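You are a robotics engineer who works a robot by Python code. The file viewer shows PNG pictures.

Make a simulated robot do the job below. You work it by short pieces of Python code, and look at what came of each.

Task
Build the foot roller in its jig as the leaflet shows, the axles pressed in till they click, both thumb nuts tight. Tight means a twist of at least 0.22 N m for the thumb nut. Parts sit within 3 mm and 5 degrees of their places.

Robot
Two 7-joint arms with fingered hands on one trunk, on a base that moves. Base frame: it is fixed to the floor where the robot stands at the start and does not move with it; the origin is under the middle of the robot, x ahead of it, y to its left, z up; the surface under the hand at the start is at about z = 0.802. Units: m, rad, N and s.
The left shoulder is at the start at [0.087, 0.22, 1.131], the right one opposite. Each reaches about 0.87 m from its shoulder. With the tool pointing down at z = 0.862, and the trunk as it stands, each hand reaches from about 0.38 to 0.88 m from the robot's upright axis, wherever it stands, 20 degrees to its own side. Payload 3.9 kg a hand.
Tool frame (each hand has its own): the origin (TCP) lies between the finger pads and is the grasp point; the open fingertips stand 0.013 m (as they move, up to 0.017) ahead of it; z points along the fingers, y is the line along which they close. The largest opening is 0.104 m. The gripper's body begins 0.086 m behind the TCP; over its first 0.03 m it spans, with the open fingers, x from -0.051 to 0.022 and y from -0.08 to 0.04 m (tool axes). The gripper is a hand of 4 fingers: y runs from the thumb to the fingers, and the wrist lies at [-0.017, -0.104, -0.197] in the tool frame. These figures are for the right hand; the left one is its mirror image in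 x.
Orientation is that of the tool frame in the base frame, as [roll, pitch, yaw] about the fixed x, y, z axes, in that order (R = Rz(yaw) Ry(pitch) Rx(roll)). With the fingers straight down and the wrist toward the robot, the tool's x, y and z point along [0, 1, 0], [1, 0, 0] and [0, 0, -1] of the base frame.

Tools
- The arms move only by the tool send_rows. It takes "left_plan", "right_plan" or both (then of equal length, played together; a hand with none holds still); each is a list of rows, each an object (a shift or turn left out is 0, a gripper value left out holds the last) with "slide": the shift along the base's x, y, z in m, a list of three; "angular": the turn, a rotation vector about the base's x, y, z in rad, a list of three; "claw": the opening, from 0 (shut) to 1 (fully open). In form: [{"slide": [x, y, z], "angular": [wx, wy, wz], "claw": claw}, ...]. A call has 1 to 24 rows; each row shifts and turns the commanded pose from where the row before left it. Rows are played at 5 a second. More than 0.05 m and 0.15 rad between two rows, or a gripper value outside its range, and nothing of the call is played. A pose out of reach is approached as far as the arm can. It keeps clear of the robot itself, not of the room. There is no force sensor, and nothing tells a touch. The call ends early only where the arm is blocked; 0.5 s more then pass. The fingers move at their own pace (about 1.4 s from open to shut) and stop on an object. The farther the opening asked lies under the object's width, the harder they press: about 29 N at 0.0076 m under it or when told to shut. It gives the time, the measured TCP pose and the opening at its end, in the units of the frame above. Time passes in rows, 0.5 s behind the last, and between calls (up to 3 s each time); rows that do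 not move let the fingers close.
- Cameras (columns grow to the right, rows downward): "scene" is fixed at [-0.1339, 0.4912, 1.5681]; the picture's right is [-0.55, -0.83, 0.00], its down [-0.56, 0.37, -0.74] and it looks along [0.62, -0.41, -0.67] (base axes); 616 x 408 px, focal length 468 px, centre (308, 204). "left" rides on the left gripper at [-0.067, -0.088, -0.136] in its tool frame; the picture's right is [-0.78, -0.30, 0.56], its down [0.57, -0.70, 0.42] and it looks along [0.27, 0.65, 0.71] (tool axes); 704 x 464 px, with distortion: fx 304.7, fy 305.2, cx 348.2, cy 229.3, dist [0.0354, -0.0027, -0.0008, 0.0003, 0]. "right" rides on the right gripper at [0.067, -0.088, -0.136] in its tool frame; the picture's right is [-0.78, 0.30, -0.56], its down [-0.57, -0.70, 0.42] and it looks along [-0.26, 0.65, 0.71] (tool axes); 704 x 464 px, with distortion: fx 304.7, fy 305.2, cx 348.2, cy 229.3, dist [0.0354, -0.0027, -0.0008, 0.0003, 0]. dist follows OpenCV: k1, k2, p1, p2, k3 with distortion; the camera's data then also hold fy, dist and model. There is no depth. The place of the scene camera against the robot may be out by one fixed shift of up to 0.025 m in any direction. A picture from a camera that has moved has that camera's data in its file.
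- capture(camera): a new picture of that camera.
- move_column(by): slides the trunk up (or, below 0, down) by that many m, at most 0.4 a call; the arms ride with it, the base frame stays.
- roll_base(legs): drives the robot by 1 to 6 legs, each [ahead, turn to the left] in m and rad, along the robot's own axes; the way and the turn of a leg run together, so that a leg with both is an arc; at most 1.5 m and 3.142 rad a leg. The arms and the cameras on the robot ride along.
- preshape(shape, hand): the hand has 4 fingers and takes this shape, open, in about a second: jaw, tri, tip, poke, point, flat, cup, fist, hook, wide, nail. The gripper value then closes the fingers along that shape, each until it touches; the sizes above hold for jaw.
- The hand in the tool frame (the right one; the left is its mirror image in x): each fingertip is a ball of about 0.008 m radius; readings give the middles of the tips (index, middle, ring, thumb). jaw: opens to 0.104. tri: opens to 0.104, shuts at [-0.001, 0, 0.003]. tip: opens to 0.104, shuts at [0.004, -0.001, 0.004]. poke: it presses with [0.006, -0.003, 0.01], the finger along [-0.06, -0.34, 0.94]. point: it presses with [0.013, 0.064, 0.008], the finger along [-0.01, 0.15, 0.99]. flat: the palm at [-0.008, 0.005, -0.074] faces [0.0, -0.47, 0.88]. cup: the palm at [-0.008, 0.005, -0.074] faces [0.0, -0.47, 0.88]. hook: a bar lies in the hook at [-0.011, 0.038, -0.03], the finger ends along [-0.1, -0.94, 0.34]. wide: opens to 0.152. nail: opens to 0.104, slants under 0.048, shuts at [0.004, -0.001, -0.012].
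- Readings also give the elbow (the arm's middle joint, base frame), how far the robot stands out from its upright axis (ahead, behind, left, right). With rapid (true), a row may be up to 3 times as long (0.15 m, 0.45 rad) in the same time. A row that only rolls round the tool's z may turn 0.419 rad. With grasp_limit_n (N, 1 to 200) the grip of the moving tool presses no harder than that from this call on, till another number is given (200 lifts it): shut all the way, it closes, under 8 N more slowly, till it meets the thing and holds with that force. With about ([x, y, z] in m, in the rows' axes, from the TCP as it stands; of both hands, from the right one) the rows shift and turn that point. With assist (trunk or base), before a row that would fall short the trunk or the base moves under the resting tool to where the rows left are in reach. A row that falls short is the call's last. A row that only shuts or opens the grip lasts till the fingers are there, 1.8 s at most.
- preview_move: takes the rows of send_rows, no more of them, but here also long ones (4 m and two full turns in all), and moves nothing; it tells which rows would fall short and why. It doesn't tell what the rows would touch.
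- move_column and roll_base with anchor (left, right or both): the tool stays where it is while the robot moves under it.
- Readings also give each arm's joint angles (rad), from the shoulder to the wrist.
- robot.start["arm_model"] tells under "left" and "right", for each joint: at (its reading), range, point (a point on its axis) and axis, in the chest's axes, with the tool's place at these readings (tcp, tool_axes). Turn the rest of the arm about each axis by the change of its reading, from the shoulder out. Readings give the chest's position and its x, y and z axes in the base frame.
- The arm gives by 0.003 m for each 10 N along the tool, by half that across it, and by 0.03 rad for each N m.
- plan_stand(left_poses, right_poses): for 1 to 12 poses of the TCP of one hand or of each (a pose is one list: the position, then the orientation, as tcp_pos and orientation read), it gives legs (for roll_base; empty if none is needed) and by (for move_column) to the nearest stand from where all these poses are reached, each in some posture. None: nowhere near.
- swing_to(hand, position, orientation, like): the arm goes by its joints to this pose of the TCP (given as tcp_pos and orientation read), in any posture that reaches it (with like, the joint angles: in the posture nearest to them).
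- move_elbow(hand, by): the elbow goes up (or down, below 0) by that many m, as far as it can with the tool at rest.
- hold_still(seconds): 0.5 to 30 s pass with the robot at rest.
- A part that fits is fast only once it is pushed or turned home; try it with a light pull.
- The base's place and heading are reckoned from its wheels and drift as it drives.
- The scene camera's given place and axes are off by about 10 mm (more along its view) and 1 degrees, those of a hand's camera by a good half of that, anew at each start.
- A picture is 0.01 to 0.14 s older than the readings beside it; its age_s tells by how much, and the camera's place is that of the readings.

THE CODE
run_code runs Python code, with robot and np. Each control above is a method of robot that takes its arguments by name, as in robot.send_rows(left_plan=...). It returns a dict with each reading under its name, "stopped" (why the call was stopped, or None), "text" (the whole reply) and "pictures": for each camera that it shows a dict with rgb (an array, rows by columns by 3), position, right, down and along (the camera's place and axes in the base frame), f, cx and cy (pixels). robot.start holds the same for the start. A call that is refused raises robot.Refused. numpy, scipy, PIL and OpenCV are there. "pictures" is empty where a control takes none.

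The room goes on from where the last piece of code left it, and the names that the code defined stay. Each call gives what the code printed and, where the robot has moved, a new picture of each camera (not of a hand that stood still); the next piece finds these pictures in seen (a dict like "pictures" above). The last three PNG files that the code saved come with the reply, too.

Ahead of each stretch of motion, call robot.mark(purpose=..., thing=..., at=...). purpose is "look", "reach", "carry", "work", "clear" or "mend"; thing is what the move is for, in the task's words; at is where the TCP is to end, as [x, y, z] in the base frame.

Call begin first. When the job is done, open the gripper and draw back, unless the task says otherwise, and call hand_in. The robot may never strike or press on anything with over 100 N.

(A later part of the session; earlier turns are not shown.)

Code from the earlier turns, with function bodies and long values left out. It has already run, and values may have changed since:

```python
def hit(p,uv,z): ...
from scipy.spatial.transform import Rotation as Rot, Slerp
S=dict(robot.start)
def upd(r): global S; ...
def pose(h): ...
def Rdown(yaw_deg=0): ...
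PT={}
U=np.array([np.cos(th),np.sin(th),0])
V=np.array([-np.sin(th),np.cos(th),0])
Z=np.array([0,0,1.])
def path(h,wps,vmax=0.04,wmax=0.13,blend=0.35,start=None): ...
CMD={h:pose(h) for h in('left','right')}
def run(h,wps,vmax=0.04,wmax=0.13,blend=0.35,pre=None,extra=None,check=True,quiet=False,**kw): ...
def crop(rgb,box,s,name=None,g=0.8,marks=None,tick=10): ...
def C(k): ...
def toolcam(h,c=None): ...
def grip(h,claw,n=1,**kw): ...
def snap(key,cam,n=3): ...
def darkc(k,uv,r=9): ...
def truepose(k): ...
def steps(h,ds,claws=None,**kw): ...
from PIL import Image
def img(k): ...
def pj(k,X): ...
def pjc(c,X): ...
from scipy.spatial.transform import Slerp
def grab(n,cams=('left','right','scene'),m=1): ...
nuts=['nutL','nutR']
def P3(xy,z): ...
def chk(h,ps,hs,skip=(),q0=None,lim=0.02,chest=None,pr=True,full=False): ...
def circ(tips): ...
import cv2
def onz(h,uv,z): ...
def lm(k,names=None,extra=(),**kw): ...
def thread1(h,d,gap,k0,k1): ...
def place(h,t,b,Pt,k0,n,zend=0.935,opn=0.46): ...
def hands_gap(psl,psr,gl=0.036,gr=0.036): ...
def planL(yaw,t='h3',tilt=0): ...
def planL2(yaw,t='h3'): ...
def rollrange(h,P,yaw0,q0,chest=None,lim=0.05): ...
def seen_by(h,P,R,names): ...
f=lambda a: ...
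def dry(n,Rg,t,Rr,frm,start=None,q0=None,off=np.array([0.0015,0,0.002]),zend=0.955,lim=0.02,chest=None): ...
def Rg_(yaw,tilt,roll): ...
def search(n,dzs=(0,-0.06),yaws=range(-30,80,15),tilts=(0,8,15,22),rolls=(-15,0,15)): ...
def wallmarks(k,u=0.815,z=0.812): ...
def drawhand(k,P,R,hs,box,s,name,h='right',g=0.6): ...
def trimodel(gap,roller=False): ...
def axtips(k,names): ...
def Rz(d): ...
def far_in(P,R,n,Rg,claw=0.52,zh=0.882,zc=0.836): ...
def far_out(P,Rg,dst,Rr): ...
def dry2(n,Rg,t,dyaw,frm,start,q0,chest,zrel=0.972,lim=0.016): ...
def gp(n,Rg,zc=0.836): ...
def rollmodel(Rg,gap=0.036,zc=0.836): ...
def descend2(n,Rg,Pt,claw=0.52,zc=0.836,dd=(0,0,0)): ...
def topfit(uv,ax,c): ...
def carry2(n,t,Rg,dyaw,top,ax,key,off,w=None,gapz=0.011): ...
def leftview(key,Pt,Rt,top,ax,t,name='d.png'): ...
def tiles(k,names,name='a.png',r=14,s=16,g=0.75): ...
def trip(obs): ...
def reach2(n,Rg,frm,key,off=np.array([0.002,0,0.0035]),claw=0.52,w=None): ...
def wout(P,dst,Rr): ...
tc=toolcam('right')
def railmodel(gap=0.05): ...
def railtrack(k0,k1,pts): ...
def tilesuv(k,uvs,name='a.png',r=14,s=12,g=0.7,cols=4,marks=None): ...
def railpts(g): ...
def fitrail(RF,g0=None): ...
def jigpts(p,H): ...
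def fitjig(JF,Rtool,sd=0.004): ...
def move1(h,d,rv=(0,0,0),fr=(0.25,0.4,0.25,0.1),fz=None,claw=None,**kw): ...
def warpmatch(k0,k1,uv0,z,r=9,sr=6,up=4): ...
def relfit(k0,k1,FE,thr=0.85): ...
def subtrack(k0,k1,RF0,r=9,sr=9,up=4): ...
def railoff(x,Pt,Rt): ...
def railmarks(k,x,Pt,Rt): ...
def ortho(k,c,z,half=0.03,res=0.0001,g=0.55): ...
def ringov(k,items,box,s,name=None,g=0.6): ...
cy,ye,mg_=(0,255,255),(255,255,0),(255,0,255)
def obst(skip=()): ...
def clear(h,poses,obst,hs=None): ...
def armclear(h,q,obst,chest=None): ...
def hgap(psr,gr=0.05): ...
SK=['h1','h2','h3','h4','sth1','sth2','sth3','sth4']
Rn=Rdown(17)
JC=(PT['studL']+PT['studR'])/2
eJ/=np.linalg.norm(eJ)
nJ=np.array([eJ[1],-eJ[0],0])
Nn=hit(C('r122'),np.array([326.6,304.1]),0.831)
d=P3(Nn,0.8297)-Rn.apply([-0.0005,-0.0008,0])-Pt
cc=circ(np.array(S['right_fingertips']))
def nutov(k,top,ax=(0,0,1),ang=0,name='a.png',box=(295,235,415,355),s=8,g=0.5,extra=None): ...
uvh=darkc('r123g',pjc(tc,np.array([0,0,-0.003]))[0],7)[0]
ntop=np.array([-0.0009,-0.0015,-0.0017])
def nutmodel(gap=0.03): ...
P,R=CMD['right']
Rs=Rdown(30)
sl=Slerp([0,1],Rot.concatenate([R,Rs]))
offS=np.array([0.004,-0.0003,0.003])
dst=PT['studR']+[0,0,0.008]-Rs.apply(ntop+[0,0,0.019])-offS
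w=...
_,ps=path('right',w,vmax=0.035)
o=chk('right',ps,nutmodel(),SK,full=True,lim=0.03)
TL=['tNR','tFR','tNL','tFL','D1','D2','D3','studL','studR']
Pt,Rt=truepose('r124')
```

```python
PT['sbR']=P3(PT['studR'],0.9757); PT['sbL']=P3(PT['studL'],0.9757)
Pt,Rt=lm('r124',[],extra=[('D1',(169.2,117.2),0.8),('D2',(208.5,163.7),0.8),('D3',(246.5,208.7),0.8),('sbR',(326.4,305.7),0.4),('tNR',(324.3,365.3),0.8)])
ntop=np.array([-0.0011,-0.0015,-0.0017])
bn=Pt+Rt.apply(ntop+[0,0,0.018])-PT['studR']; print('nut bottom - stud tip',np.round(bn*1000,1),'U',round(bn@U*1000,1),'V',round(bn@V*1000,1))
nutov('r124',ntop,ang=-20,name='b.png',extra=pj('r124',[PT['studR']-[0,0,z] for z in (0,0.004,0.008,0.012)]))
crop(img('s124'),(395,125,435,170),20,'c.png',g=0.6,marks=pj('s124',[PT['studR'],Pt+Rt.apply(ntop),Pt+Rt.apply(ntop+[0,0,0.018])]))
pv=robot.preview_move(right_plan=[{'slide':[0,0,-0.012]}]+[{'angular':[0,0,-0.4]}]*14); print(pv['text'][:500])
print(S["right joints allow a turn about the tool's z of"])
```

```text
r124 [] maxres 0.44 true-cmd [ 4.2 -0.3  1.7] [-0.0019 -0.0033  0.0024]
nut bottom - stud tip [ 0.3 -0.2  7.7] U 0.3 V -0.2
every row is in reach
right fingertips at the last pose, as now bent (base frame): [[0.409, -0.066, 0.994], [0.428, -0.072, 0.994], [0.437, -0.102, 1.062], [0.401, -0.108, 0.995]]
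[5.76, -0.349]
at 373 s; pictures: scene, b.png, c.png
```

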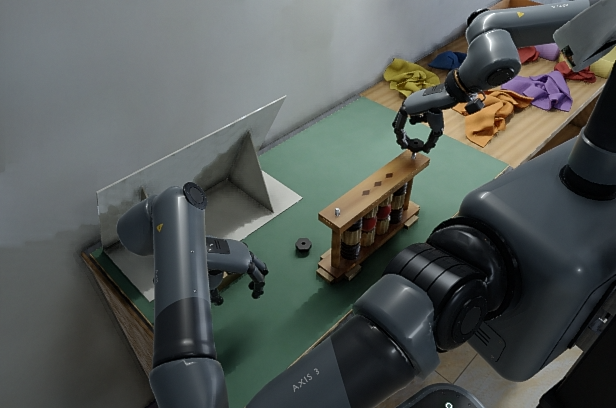

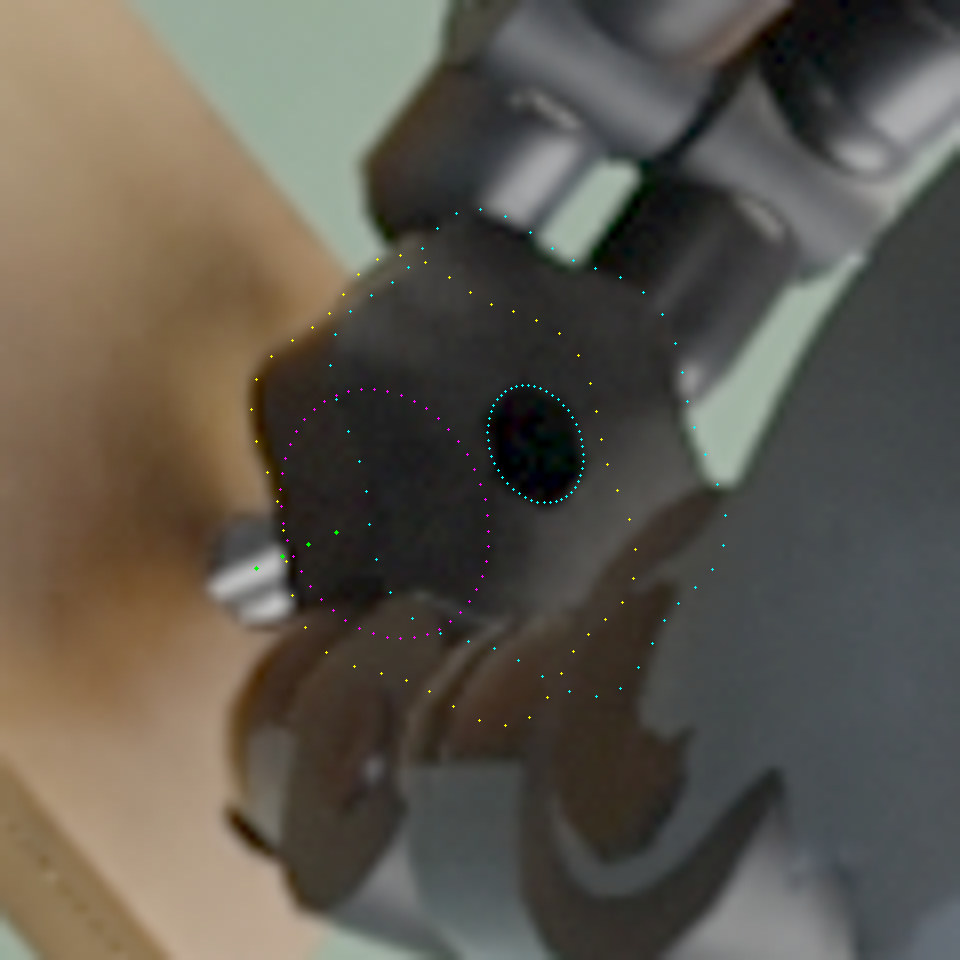

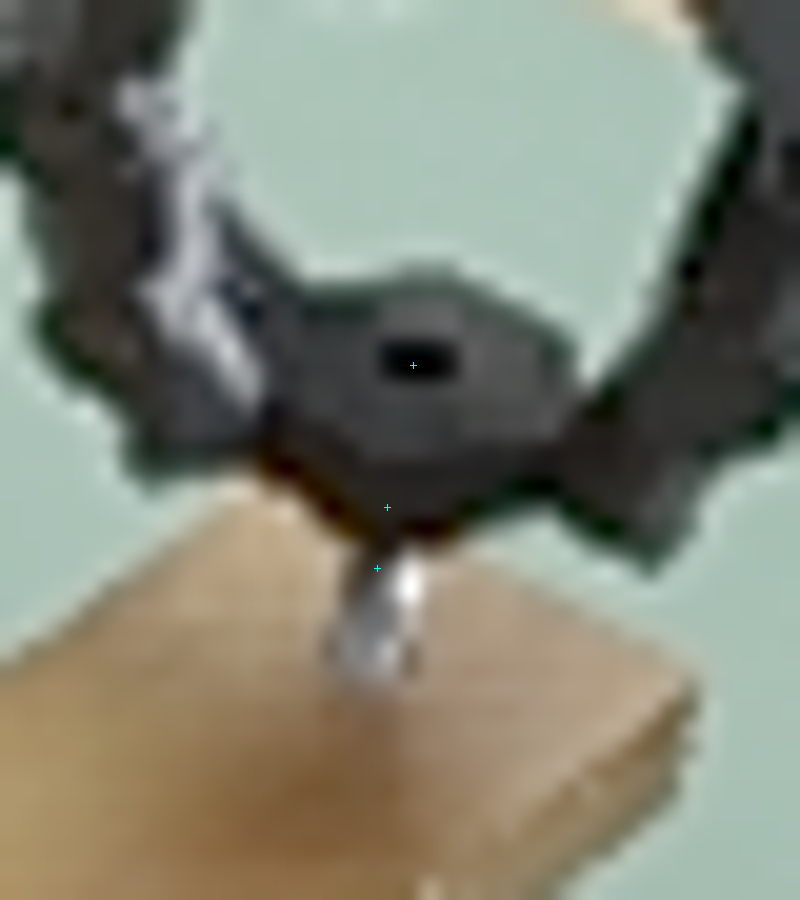

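```python
move1('right',[-0.0002,0.0002,-0.011],fr=(1,0,0,0),fz=(0.32,0.3,0.22,0.16))
grab(125,('right','left'),3)
def dia(k,n):
    uv=pj(k,PT[n])[0]; u,v=np.round(uv).astype(int); r=24; a=img(k).astype(np.float32)[max(v-r,0):v+r,max(u-r,0):u+r]
    g=a[...,0]-a[...,2]; c=g[min(r,v)-2:min(r,v)+3,min(r,u)-2:min(r,u)+3].mean(); return uv,c
def sideview(keys,st='studR',name='c.png',s=14):
    ims=[]
    for k in keys:
        u,v=np.round(pj(k,PT[st])[0]).astype(int); r=24 if st=='studR' else 42
        im=crop(img(k),(u-r-6,v-r-4,u+r-6,v+r-4),s if st=='studR' else 8,None,0.55,marks=pj(k,[PT[st]+[0,0,z] for z in (-0.012,0,0.01,0.02)])); cv2.putText(im,k,(4,18),0,0.6,(255,255,0),1); ims.append(im)
    Image.fromarray(np.hstack(ims)).save(name)
sideview(['l124','l125'])
nutov('r125',ntop,ang=-20,name='b.png')
```

```text
err mm [ 2.1 -0.5  2.8] rot [-0.0009 -0.0024  0.0006] pos [ 0.4102 -0.0879  1.002 ] open 0.025 None 374.4
at 374 s; pictures: scene, right, c.png, b.png
```

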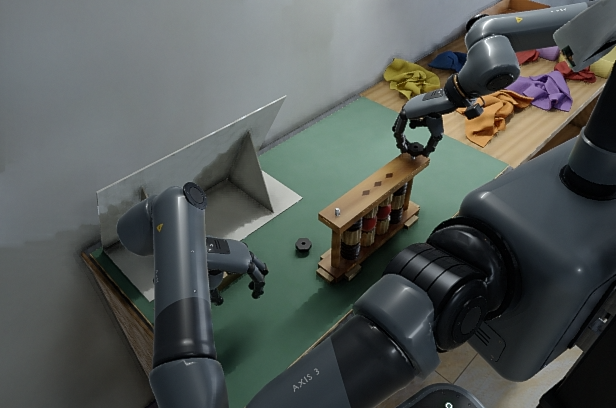

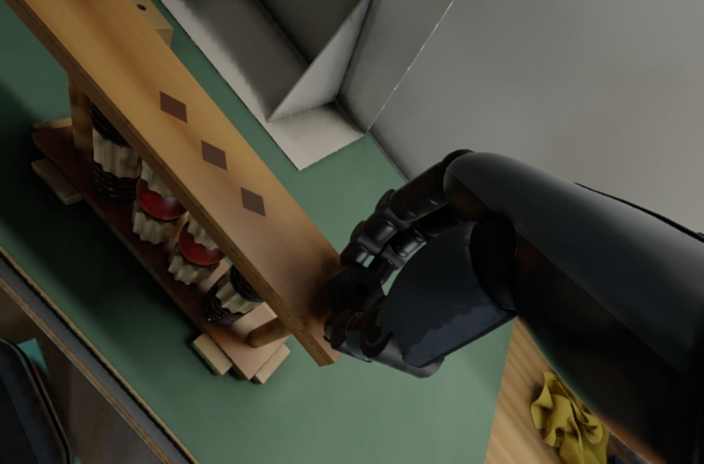

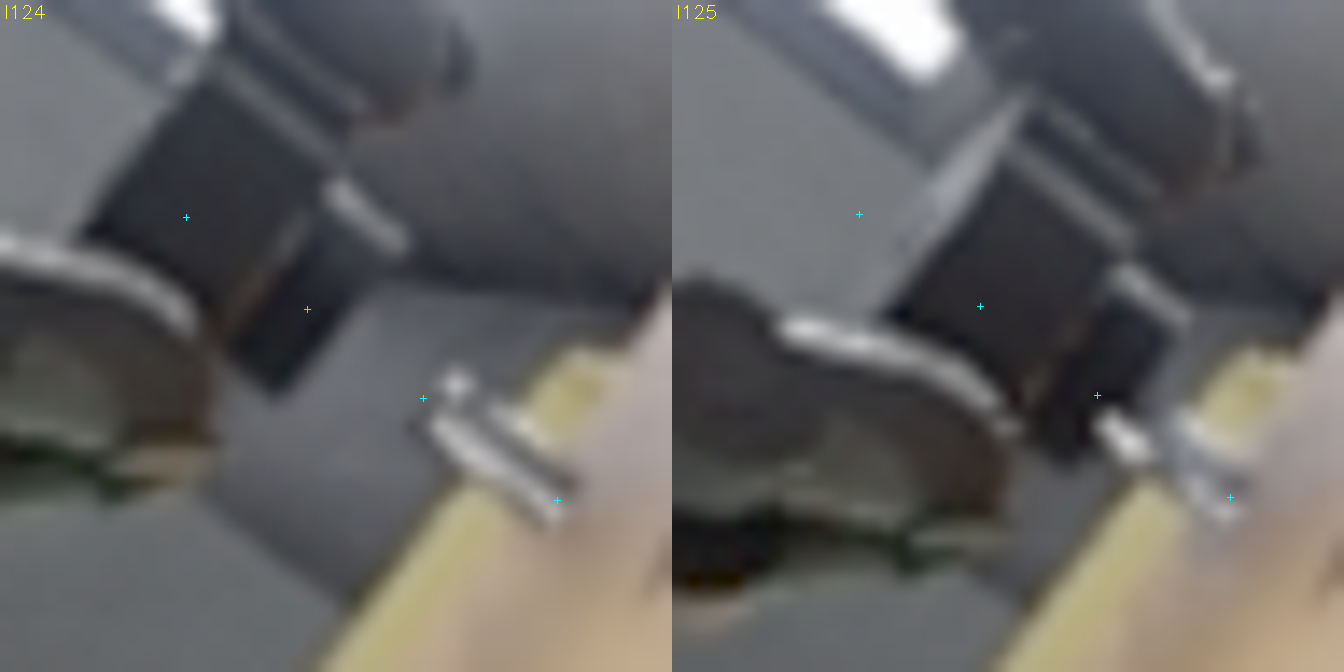

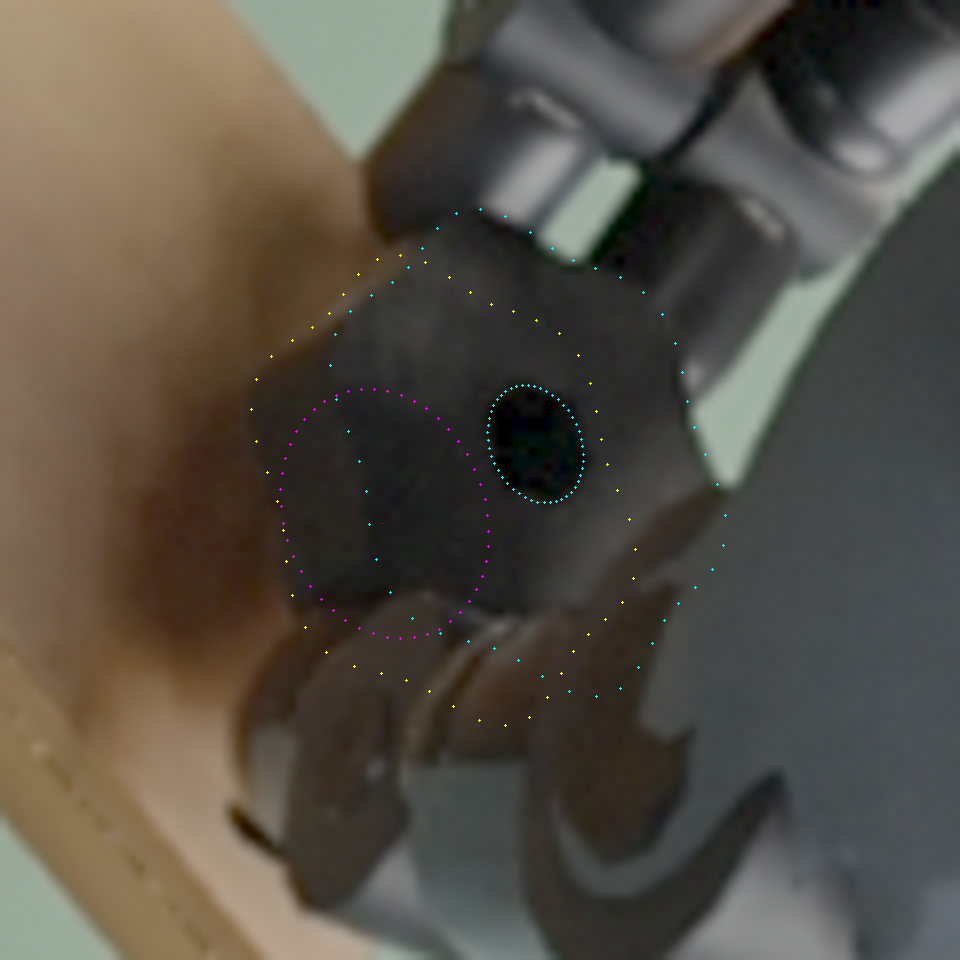

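```python
def yawof(R): v=R.apply([0,1,0]); return np.degrees(np.arctan2(v[1],v[0]))
YAW=[30.0]
def turn(deg,dz=0.0,c=(-0.001,-0.0013),dxy=(0,0),step=0.145,claw=None,ease=True,**kw):
    h='right'; a=np.radians(deg); n=int(np.ceil(abs(a)/step+(1 if ease else 0))); wt=np.ones(n)
    if ease and n>=3: wt[0]=wt[-1]=0.5
    f=np.concatenate([[0],np.cumsum(wt)/wt.sum()]); P,R=CMD[h]; c=np.array([c[0],c[1],0]); X=P+R.apply(c)
    ps=[]
    for t in f:
        Ri=Rot.from_rotvec([0,0,a*t])*R; ps.append((X+t*np.array([dxy[0],dxy[1],dz])-Ri.apply(c),Ri))
    rows=[{'slide':(p1[0]-p0[0]).tolist(),'angular':[0,0,float(a*(t1-t0))]} for p0,p1,t0,t1 in zip(ps[:-1],ps[1:],f[:-1],f[1:])]
    if claw is not None:
        for r_ in rows: r_['claw']=float(claw)
    assert len(rows)<=24
    t=robot.preview_move(right_plan=rows,**({'rapid':True} if kw.get('rapid') and False else {}))['text'].split('\n')[0]
    if not t.startswith('every row'): print('NOT MOVED',t); raise RuntimeError('preview')
    t0=S['clock']; r=upd(robot.send_rows(right_plan=rows,**kw)); CMD[h]=ps[-1]; YAW[0]+=deg
    p,Rm=pose(h); print('yaw',round(YAW[0]),len(rows),'rows',round(r['clock']-t0,1),'s err',np.round((p-CMD[h][0])*1000,1),'rot',np.round((Rm*CMD[h][1].inv()).as_rotvec(),4),'z',p[2],'open',r['right_opening'],'q',r['right_joint angles'],'E',r['right_elbow'],r['stopped'])
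    if r['stopped']: print(r['text'][:400]); raise RuntimeError('stopped')
    return r
robot.mark(purpose='work',thing='thumb nut',at=[float(PT['studR'][0]),float(PT['studR'][1]),0.993])
turn(-100)
grab(126,('right','left','scene'),3)
sideview(['l125','l126'])
nutov('r126',ntop,ang=-20,name='b.png')
crop(img('r126'),(0,0,704,464),2,'a.png',g=0.6,marks=pj('r126',[PT[n_] for n_ in TL+['bNR','bFR']]))
```

```text
yaw -70 14 rows 3.5 s err [ 2.1 -0.6 -0.7] rot [-0.0032  0.0042  0.0009] z 0.9985 open 0.0257 q [2.033, 0.904, -1.702, 1.99, -1.445, 1.805, -0.564] E [0.3173, -0.3145, 1.3069] None
at 378 s; pictures: scene, right, c.png, b.png, a.png
```

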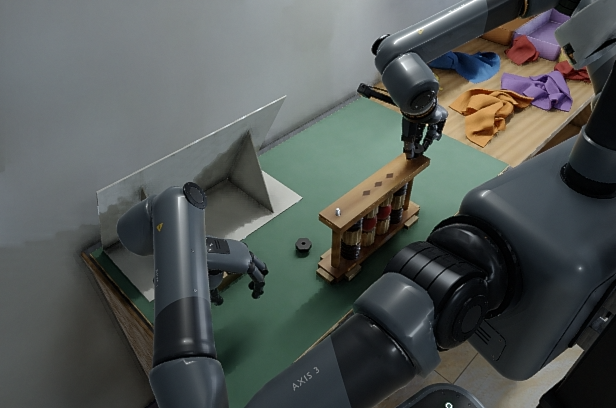

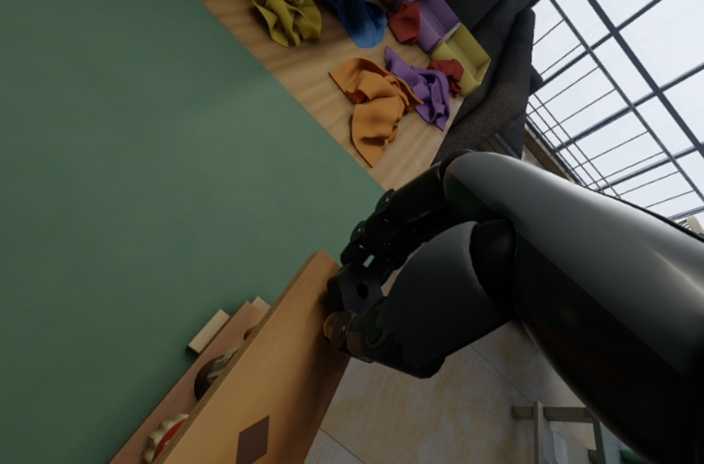

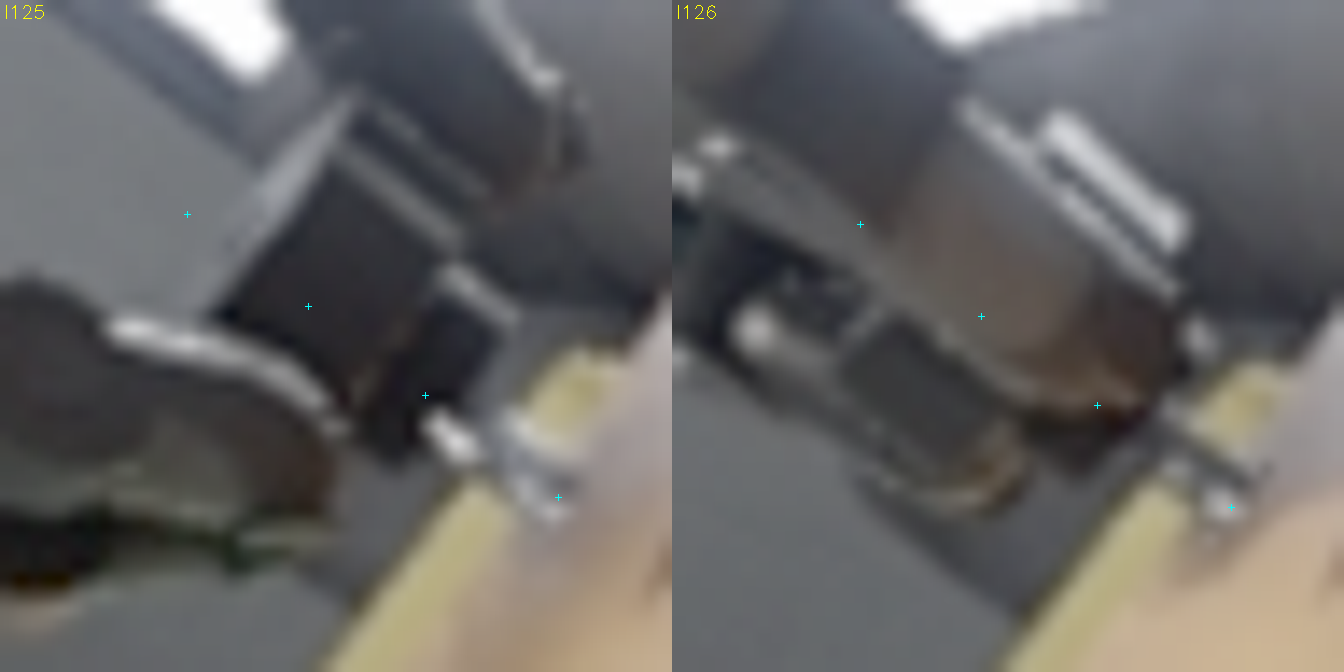

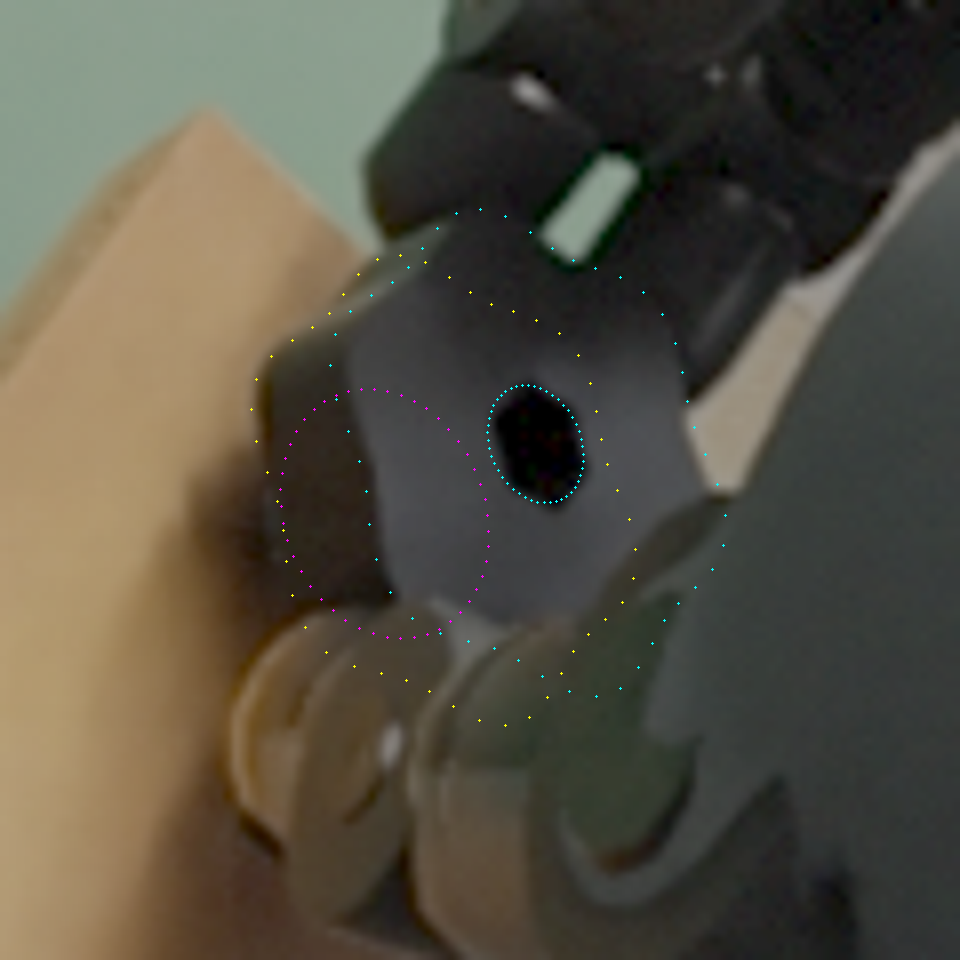

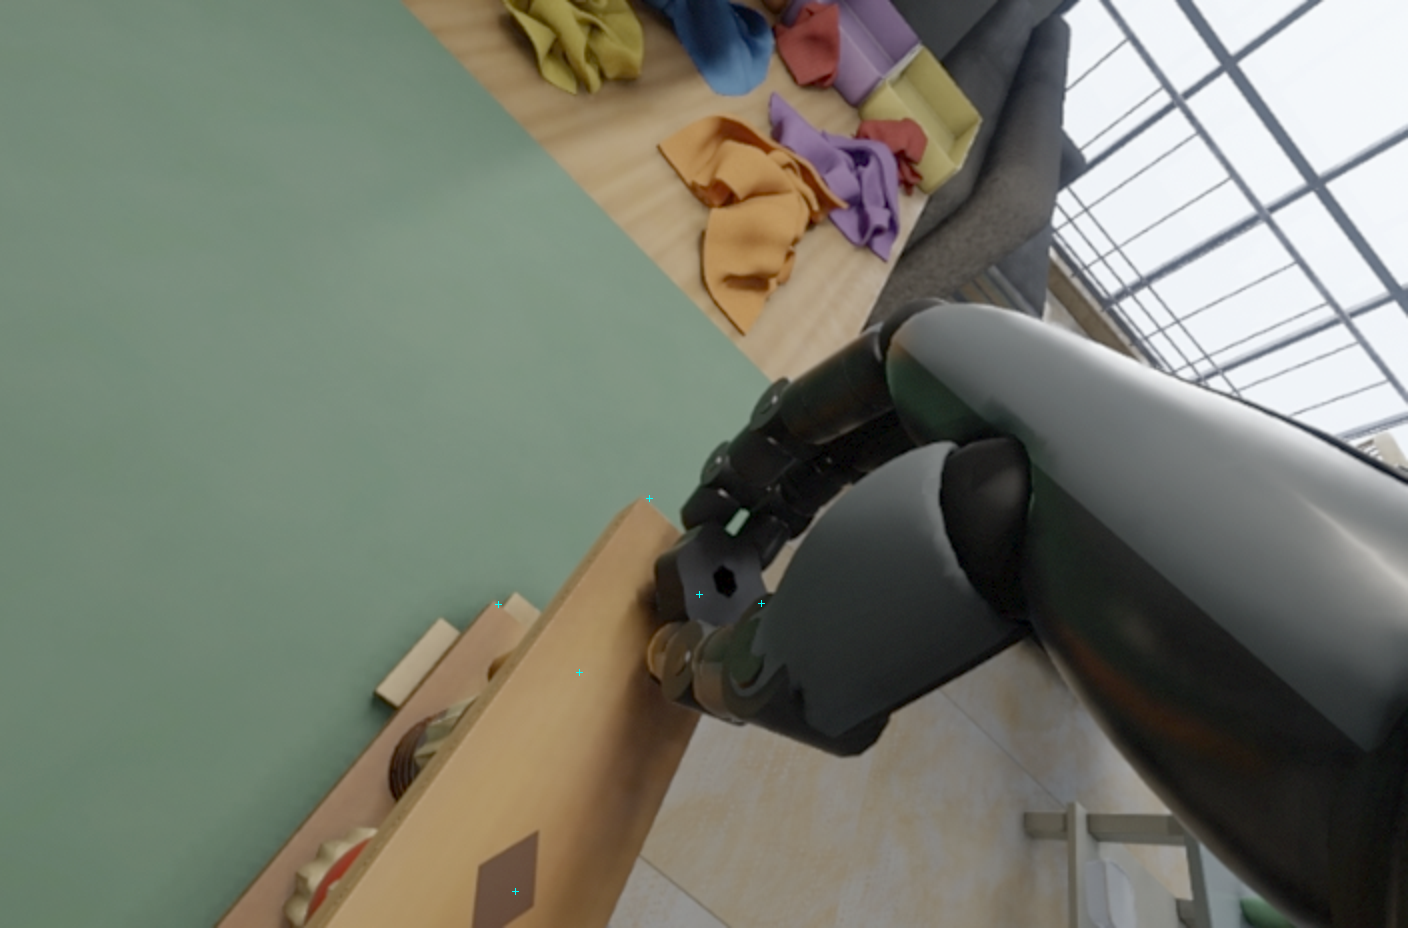

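```python
turn(-110,dz=-0.002)
grab(127,('right','left','scene'),3)
sideview(['l126','l127'])
nutov('r127',ntop,ang=-20,name='b.png')
crop(img('r127'),(0,0,704,464),2,'a.png',g=0.6,marks=pj('r127',[PT[n_] for n_ in TL+['bNR','bFR']]))
```

```text
yaw -180 15 rows 3.3 s err [ 3.  -0.7 -0.5] rot [-0.005   0.0006  0.0018] z 0.9967 open 0.0259 q [1.981, 0.965, -1.984, 1.67, -0.597, 1.621, 0.766] E [0.316, -0.3401, 1.2905] None
at 381 s; pictures: scene, right, c.png, b.png, a.png
```

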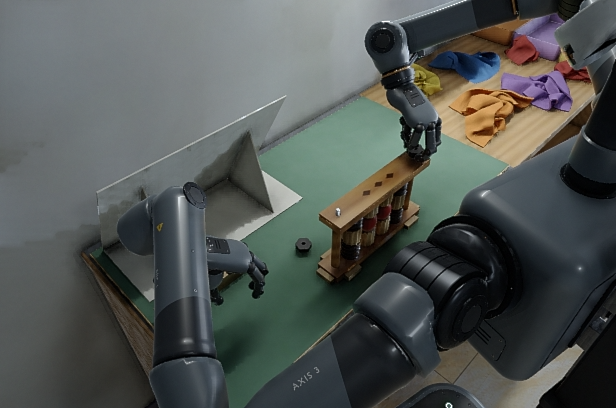

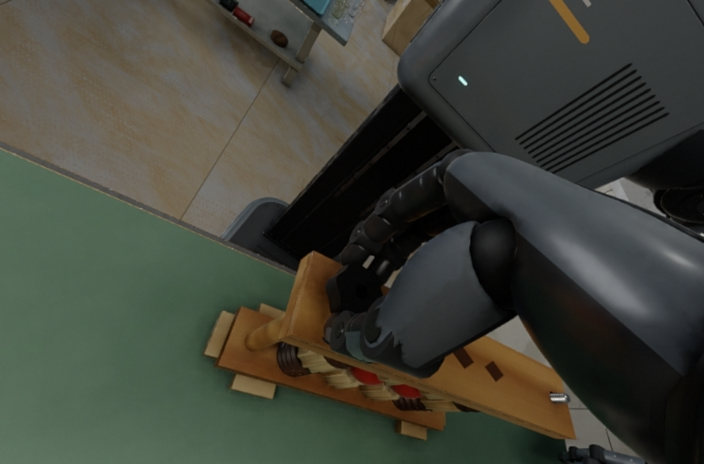

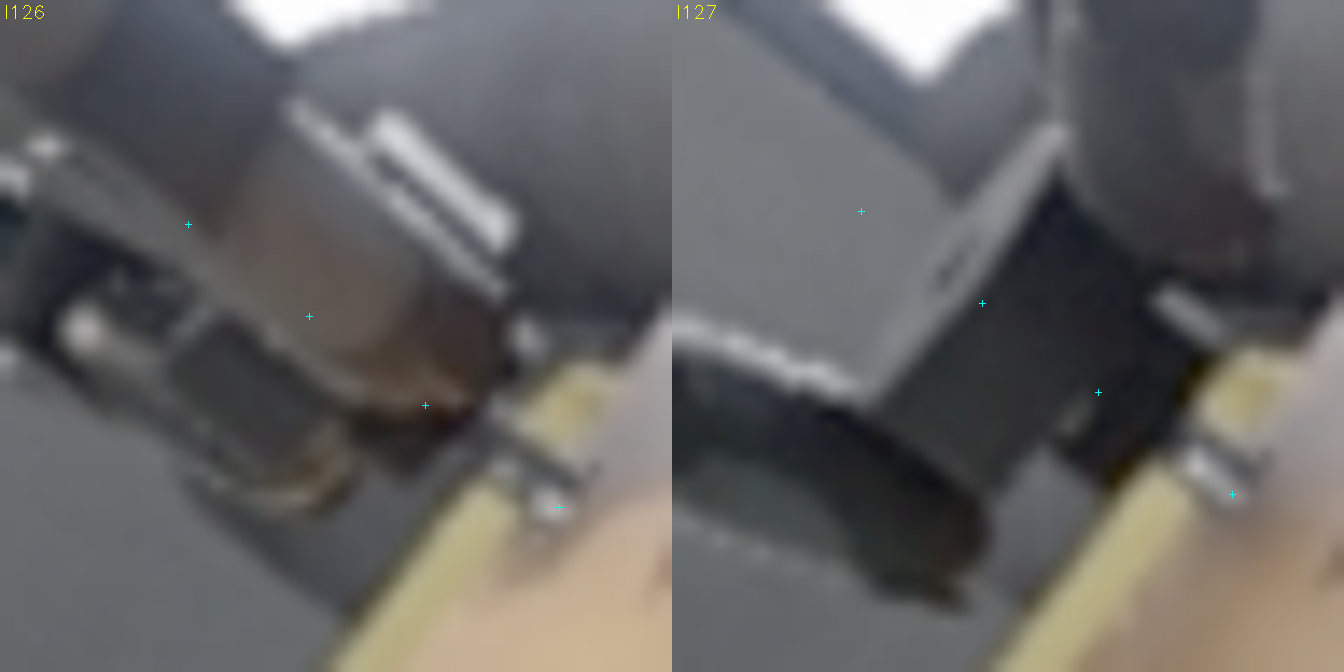

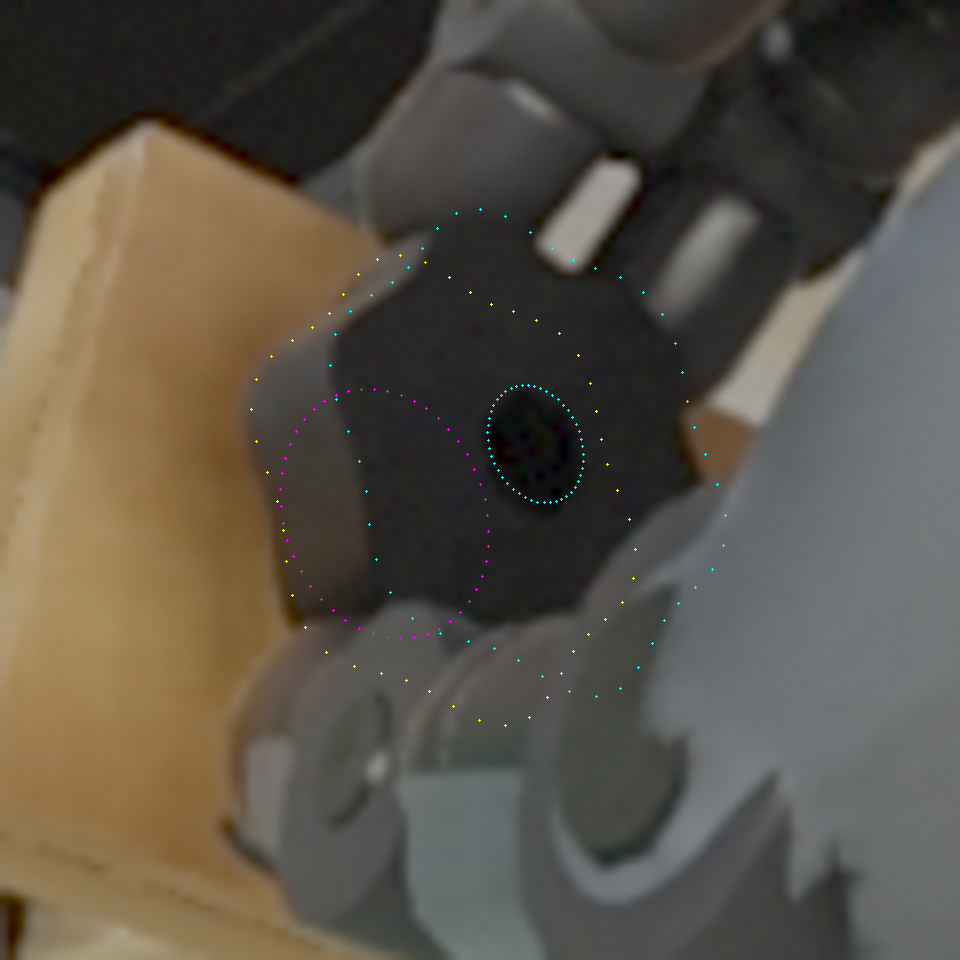

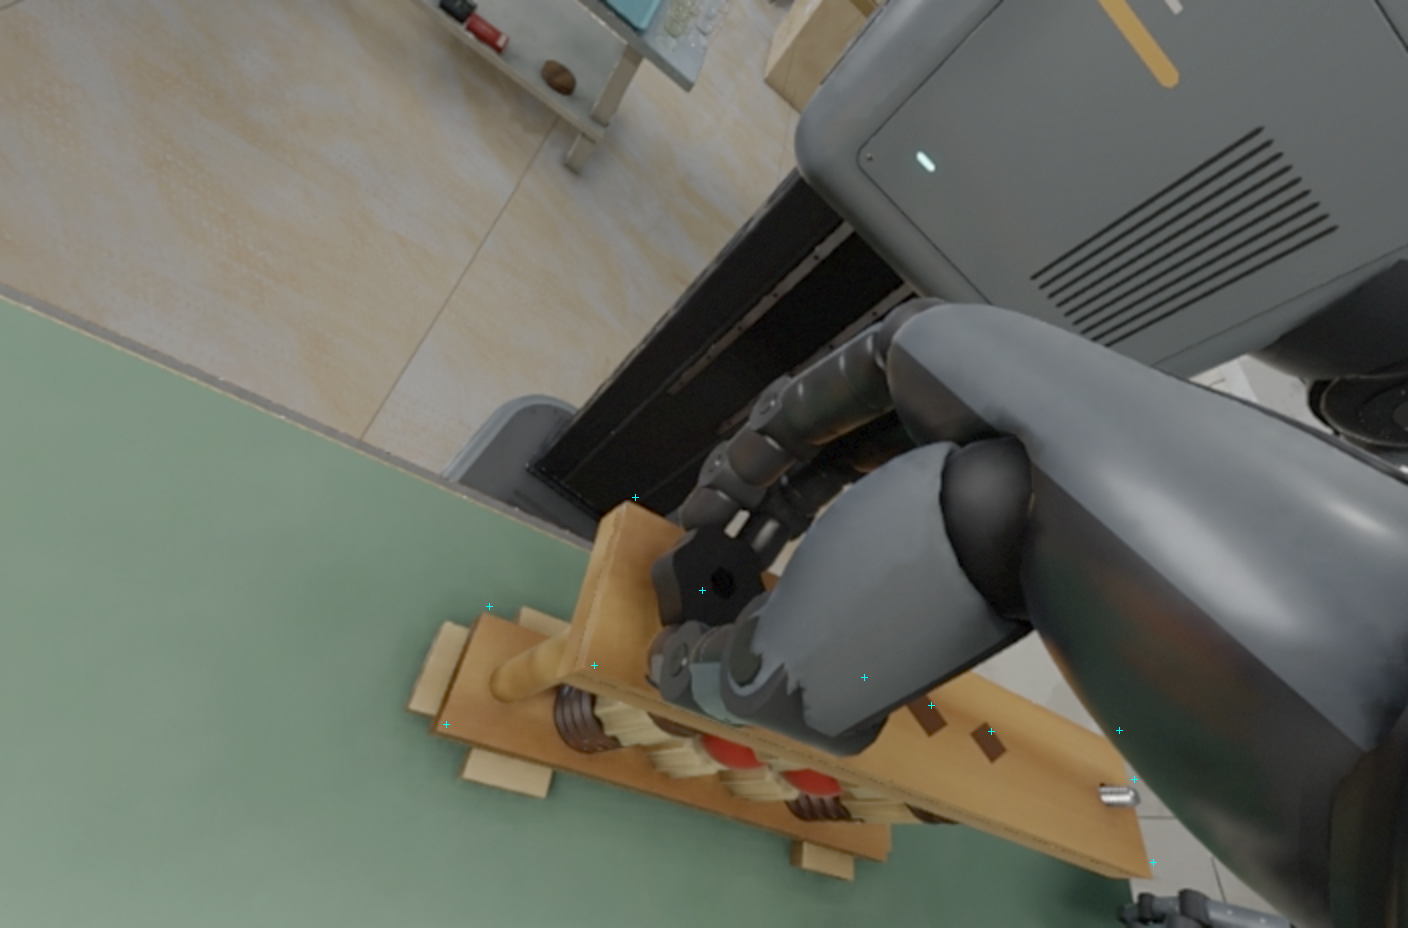

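```python
import io,contextlib
def shift(k0,k1,pts,r=8,sr=5,up=8):
    out=[]; a=np.sqrt(img(k0).astype(np.float32)); b=np.sqrt(img(k1).astype(np.float32))
    for (u,v) in pts:
        g=np.arange(-r*up,r*up+1)/up; uu,vv=np.meshgrid(g+u,g+v); t=cv2.remap(a,uu.astype(np.float32),vv.astype(np.float32),cv2.INTER_CUBIC)
        g=np.arange(-(r+sr)*up,(r+sr)*up+1)/up; uu,vv=np.meshgrid(g+u,g+v); w=cv2.remap(b,uu.astype(np.float32),vv.astype(np.float32),cv2.INTER_CUBIC)
        m=cv2.matchTemplate(w,t,cv2.TM_CCOEFF_NORMED); j=np.unravel_index(m.argmax(),m.shape); out.append((round((j[1]-sr*up)/up,2),round((j[0]-sr*up)/up,2),round(float(m.max()),2)))
    return out
def rock(n):
    print(n,'scene tFL,tNL,bNR',shift('s122','s%d'%n,pj('s122',[PT['tFL'],PT['tNL'],PT['bNR']])),'left',shift('l122','l%d'%n,pj('l122',[PT['tFL'],PT['tNL']])))
for n_ in (124,126,127): rock(n_)
ex=[(n_,np.array(uv)/2-0.25,0.7) for n_,uv in (('tNR',(628,503)),('tFR',(572,672)),('bNR',(482,612)),('bFR',(432,732)),('D1',(988,742)),('tFL',(1151,877)),('studL',(1137,796)))]
Pt,Rt=lm('r127',[],extra=ex); bn=Pt+Rt.apply(ntop+[0,0,0.018])-PT['studR']; print(np.round(bn*1000,1))
```

```text
124 scene tFL,tNL,bNR [(np.float64(0.0), np.float64(0.0), 1.0), (np.float64(0.0), np.float64(0.0), 1.0), (np.float64(0.0), np.float64(0.0), 0.99)] left [(np.float64(-0.12), np.float64(-0.12), 1.0), (np.float64(0.0), np.float64(-0.25), 0.86)]
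126 scene tFL,tNL,bNR [(np.float64(0.62), np.float64(0.38), 0.97), (np.float64(0.38), np.float64(0.38), 0.99), (np.float64(0.0), np.float64(0.0), 0.99)] left [(np.float64(0.25), np.float64(-1.62), 0.95), (np.float64(0.88), np.float64(-1.75), 0.86)]
127 scene tFL,tNL,bNR [(np.float64(1.0), np.float64(0.5), 0.96), (np.float64(0.38), np.float64(0.38), 0.99), (np.float64(0.0), np.float64(0.0), 0.99)] left [(np.float64(0.75), np.float64(-1.62), 0.93), (np.float64(1.38), np.float64(-1.75), 0.86)]
r127 [] maxres 3.31 true-cmd [0.2 1.4 0.4] [-0.0015  0.0036  0.0123]
[-3.6  2.  -6.6]
at 381 s; pictures: none, as the robot has not moved
```

```python
print('scene tNR',shift('s122','s126',pj('s122',[PT['tNR']]),r=5),shift('s122','s127',pj('s122',[PT['tNR']]),r=5),'D',shift('s122','s126',pj('s122',[PT['D1'],PT['D2'],PT['D3']]),r=5),shift('s122','s127',pj('s122',[PT['D1'],PT['D2'],PT['D3']]),r=5))
for n_ in (126,127): print('left tFR,tNR',shift('l122','l%d'%n_,pj('l122',[PT['tFR'],PT['tNR']]),r=5))
J=np.array([pj('s122',PT['D3']+0.001*v)[0]-pj('s122',PT['D3'])[0] for v in (U,V,Z)]); print('scene px per mm U,V,Z',np.round(J,2))
J=np.array([pj('l122',PT['tFL']+0.001*v)[0]-pj('l122',PT['tFL'])[0] for v in (U,V,Z)]); print('left px per mm U,V,Z',np.round(J,2))
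ex=[(n_,np.array(uv)/2-0.25,0.5) for n_,uv in (('bNR',(482,612)),('bFR',(432,732)),('bFL',(887,856)))]
Pt,Rt=lm('r127',[],extra=ex); bn=Pt+Rt.apply(ntop+[0,0,0.018])-PT['studR']; print(np.round(bn*1000,1))
for n_,uv in (('tNR',(628,503)),('tFR',(572,672)),('D1',(988,742)),('tFL',(1151,877))):
    X=hit(C('r127'),np.array(uv)/2-0.25,0.9757)-PT[n_]; print(n_,round(X@U*1000,1),round(X@V*1000,1))
Image.fromarray(np.hstack([crop(img(k_),(385,135,440,235),8,None,0.7) for k_ in ('s122','s126','s127')])).save('a.png')
```

```text
scene tNR [(np.float64(1.25), np.float64(-3.75), 0.22)] [(np.float64(5.0), np.float64(3.12), 0.16)] D [(np.float64(0.5), np.float64(0.25), 0.99), (np.float64(0.5), np.float64(0.25), 0.98), (np.float64(0.62), np.float64(0.12), 0.95)] [(np.float64(0.62), np.float64(0.12), 0.98), (np.float64(0.62), np.float64(0.12), 0.98), (np.float64(0.62), np.float64(0.12), 0.97)]
left tFR,tNR [(np.float64(0.62), np.float64(-1.0), 0.98), (np.float64(1.25), np.float64(4.25), 0.33)]
left tFR,tNR [(np.float64(-2.25), np.float64(2.25), 0.76), (np.float64(0.38), np.float64(-0.62), 0.33)]
scene px per mm U,V,Z [[-0.39 -0.23]
 [-0.32  0.23]
 [ 0.05 -0.38]]
left px per mm U,V,Z [[-0.75  0.99]
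 [ 0.22  0.19]
 [-1.26 -0.88]]
r127 [] maxres 1.1 true-cmd [-0.   1.1 -0.7] [-0.0002  0.004   0.007 ]
[-3.9  1.7 -7.7]
tNR -0.0 0.7
tFR -0.0 -2.7
D1 0.6 -1.5
tFL 1.1 -3.4
at 381 s; pictures: a.png
```

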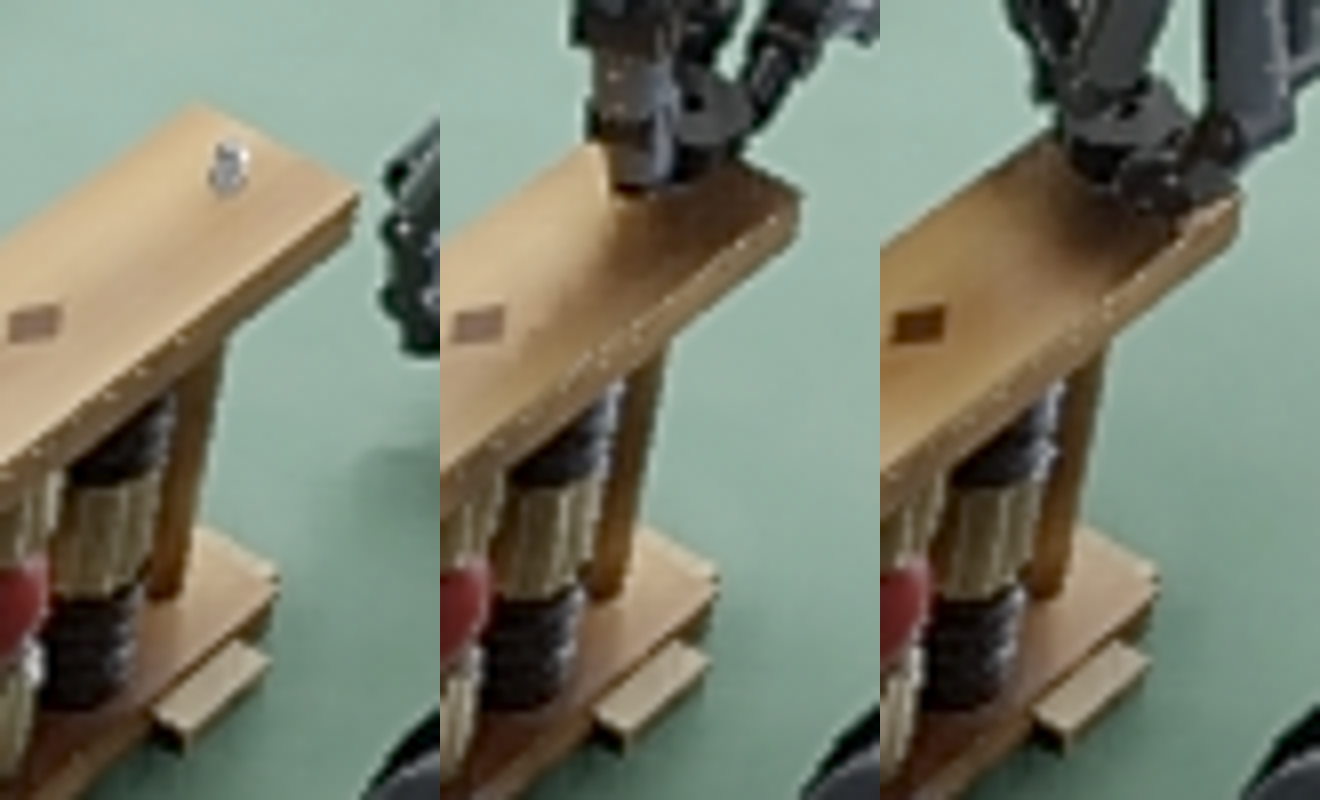

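```python
def rock(n):
    a=shift('s122','s%d'%n,pj('s122',[PT['D1'],PT['D2']]),r=5); b=shift('l122','l%d'%n,pj('l122',[PT['tFL']]))
    m=np.mean([x[:2] for x in a],0); uv=np.linalg.solve(np.array([[-0.39,-0.32],[-0.23,0.23]]),m)
    print('rail shift mm U,V (scene)',np.round(uv,1),[x[2] for x in a],'U (left)',round(float(np.array(b[0][:2])@np.array([-0.75,0.99])/1.54),1),b[0][2])
turn(-108,dz=-0.003,dxy=(0.001*U)[:2])
grab(128,('right','left','scene'),3); rock(128)
sideview(['l127','l128'])
nutov('r128',ntop,ang=-20,name='b.png')
```

```text
yaw -288 14 rows 3.0 s err [2.6 1.4 0.3] rot [ 0.0084  0.0046 -0.0025] z 0.9945 open 0.0241 q [2.159, 1.541, -2.211, 2.199, -0.813, 0.616, 2.423] E [0.1948, -0.4544, 1.2857] None
rail shift mm U,V (scene) [-0.2 -0.2] [1.0, 0.99] U (left) -0.3 0.99
at 384 s; pictures: scene, right, c.png, b.png
```

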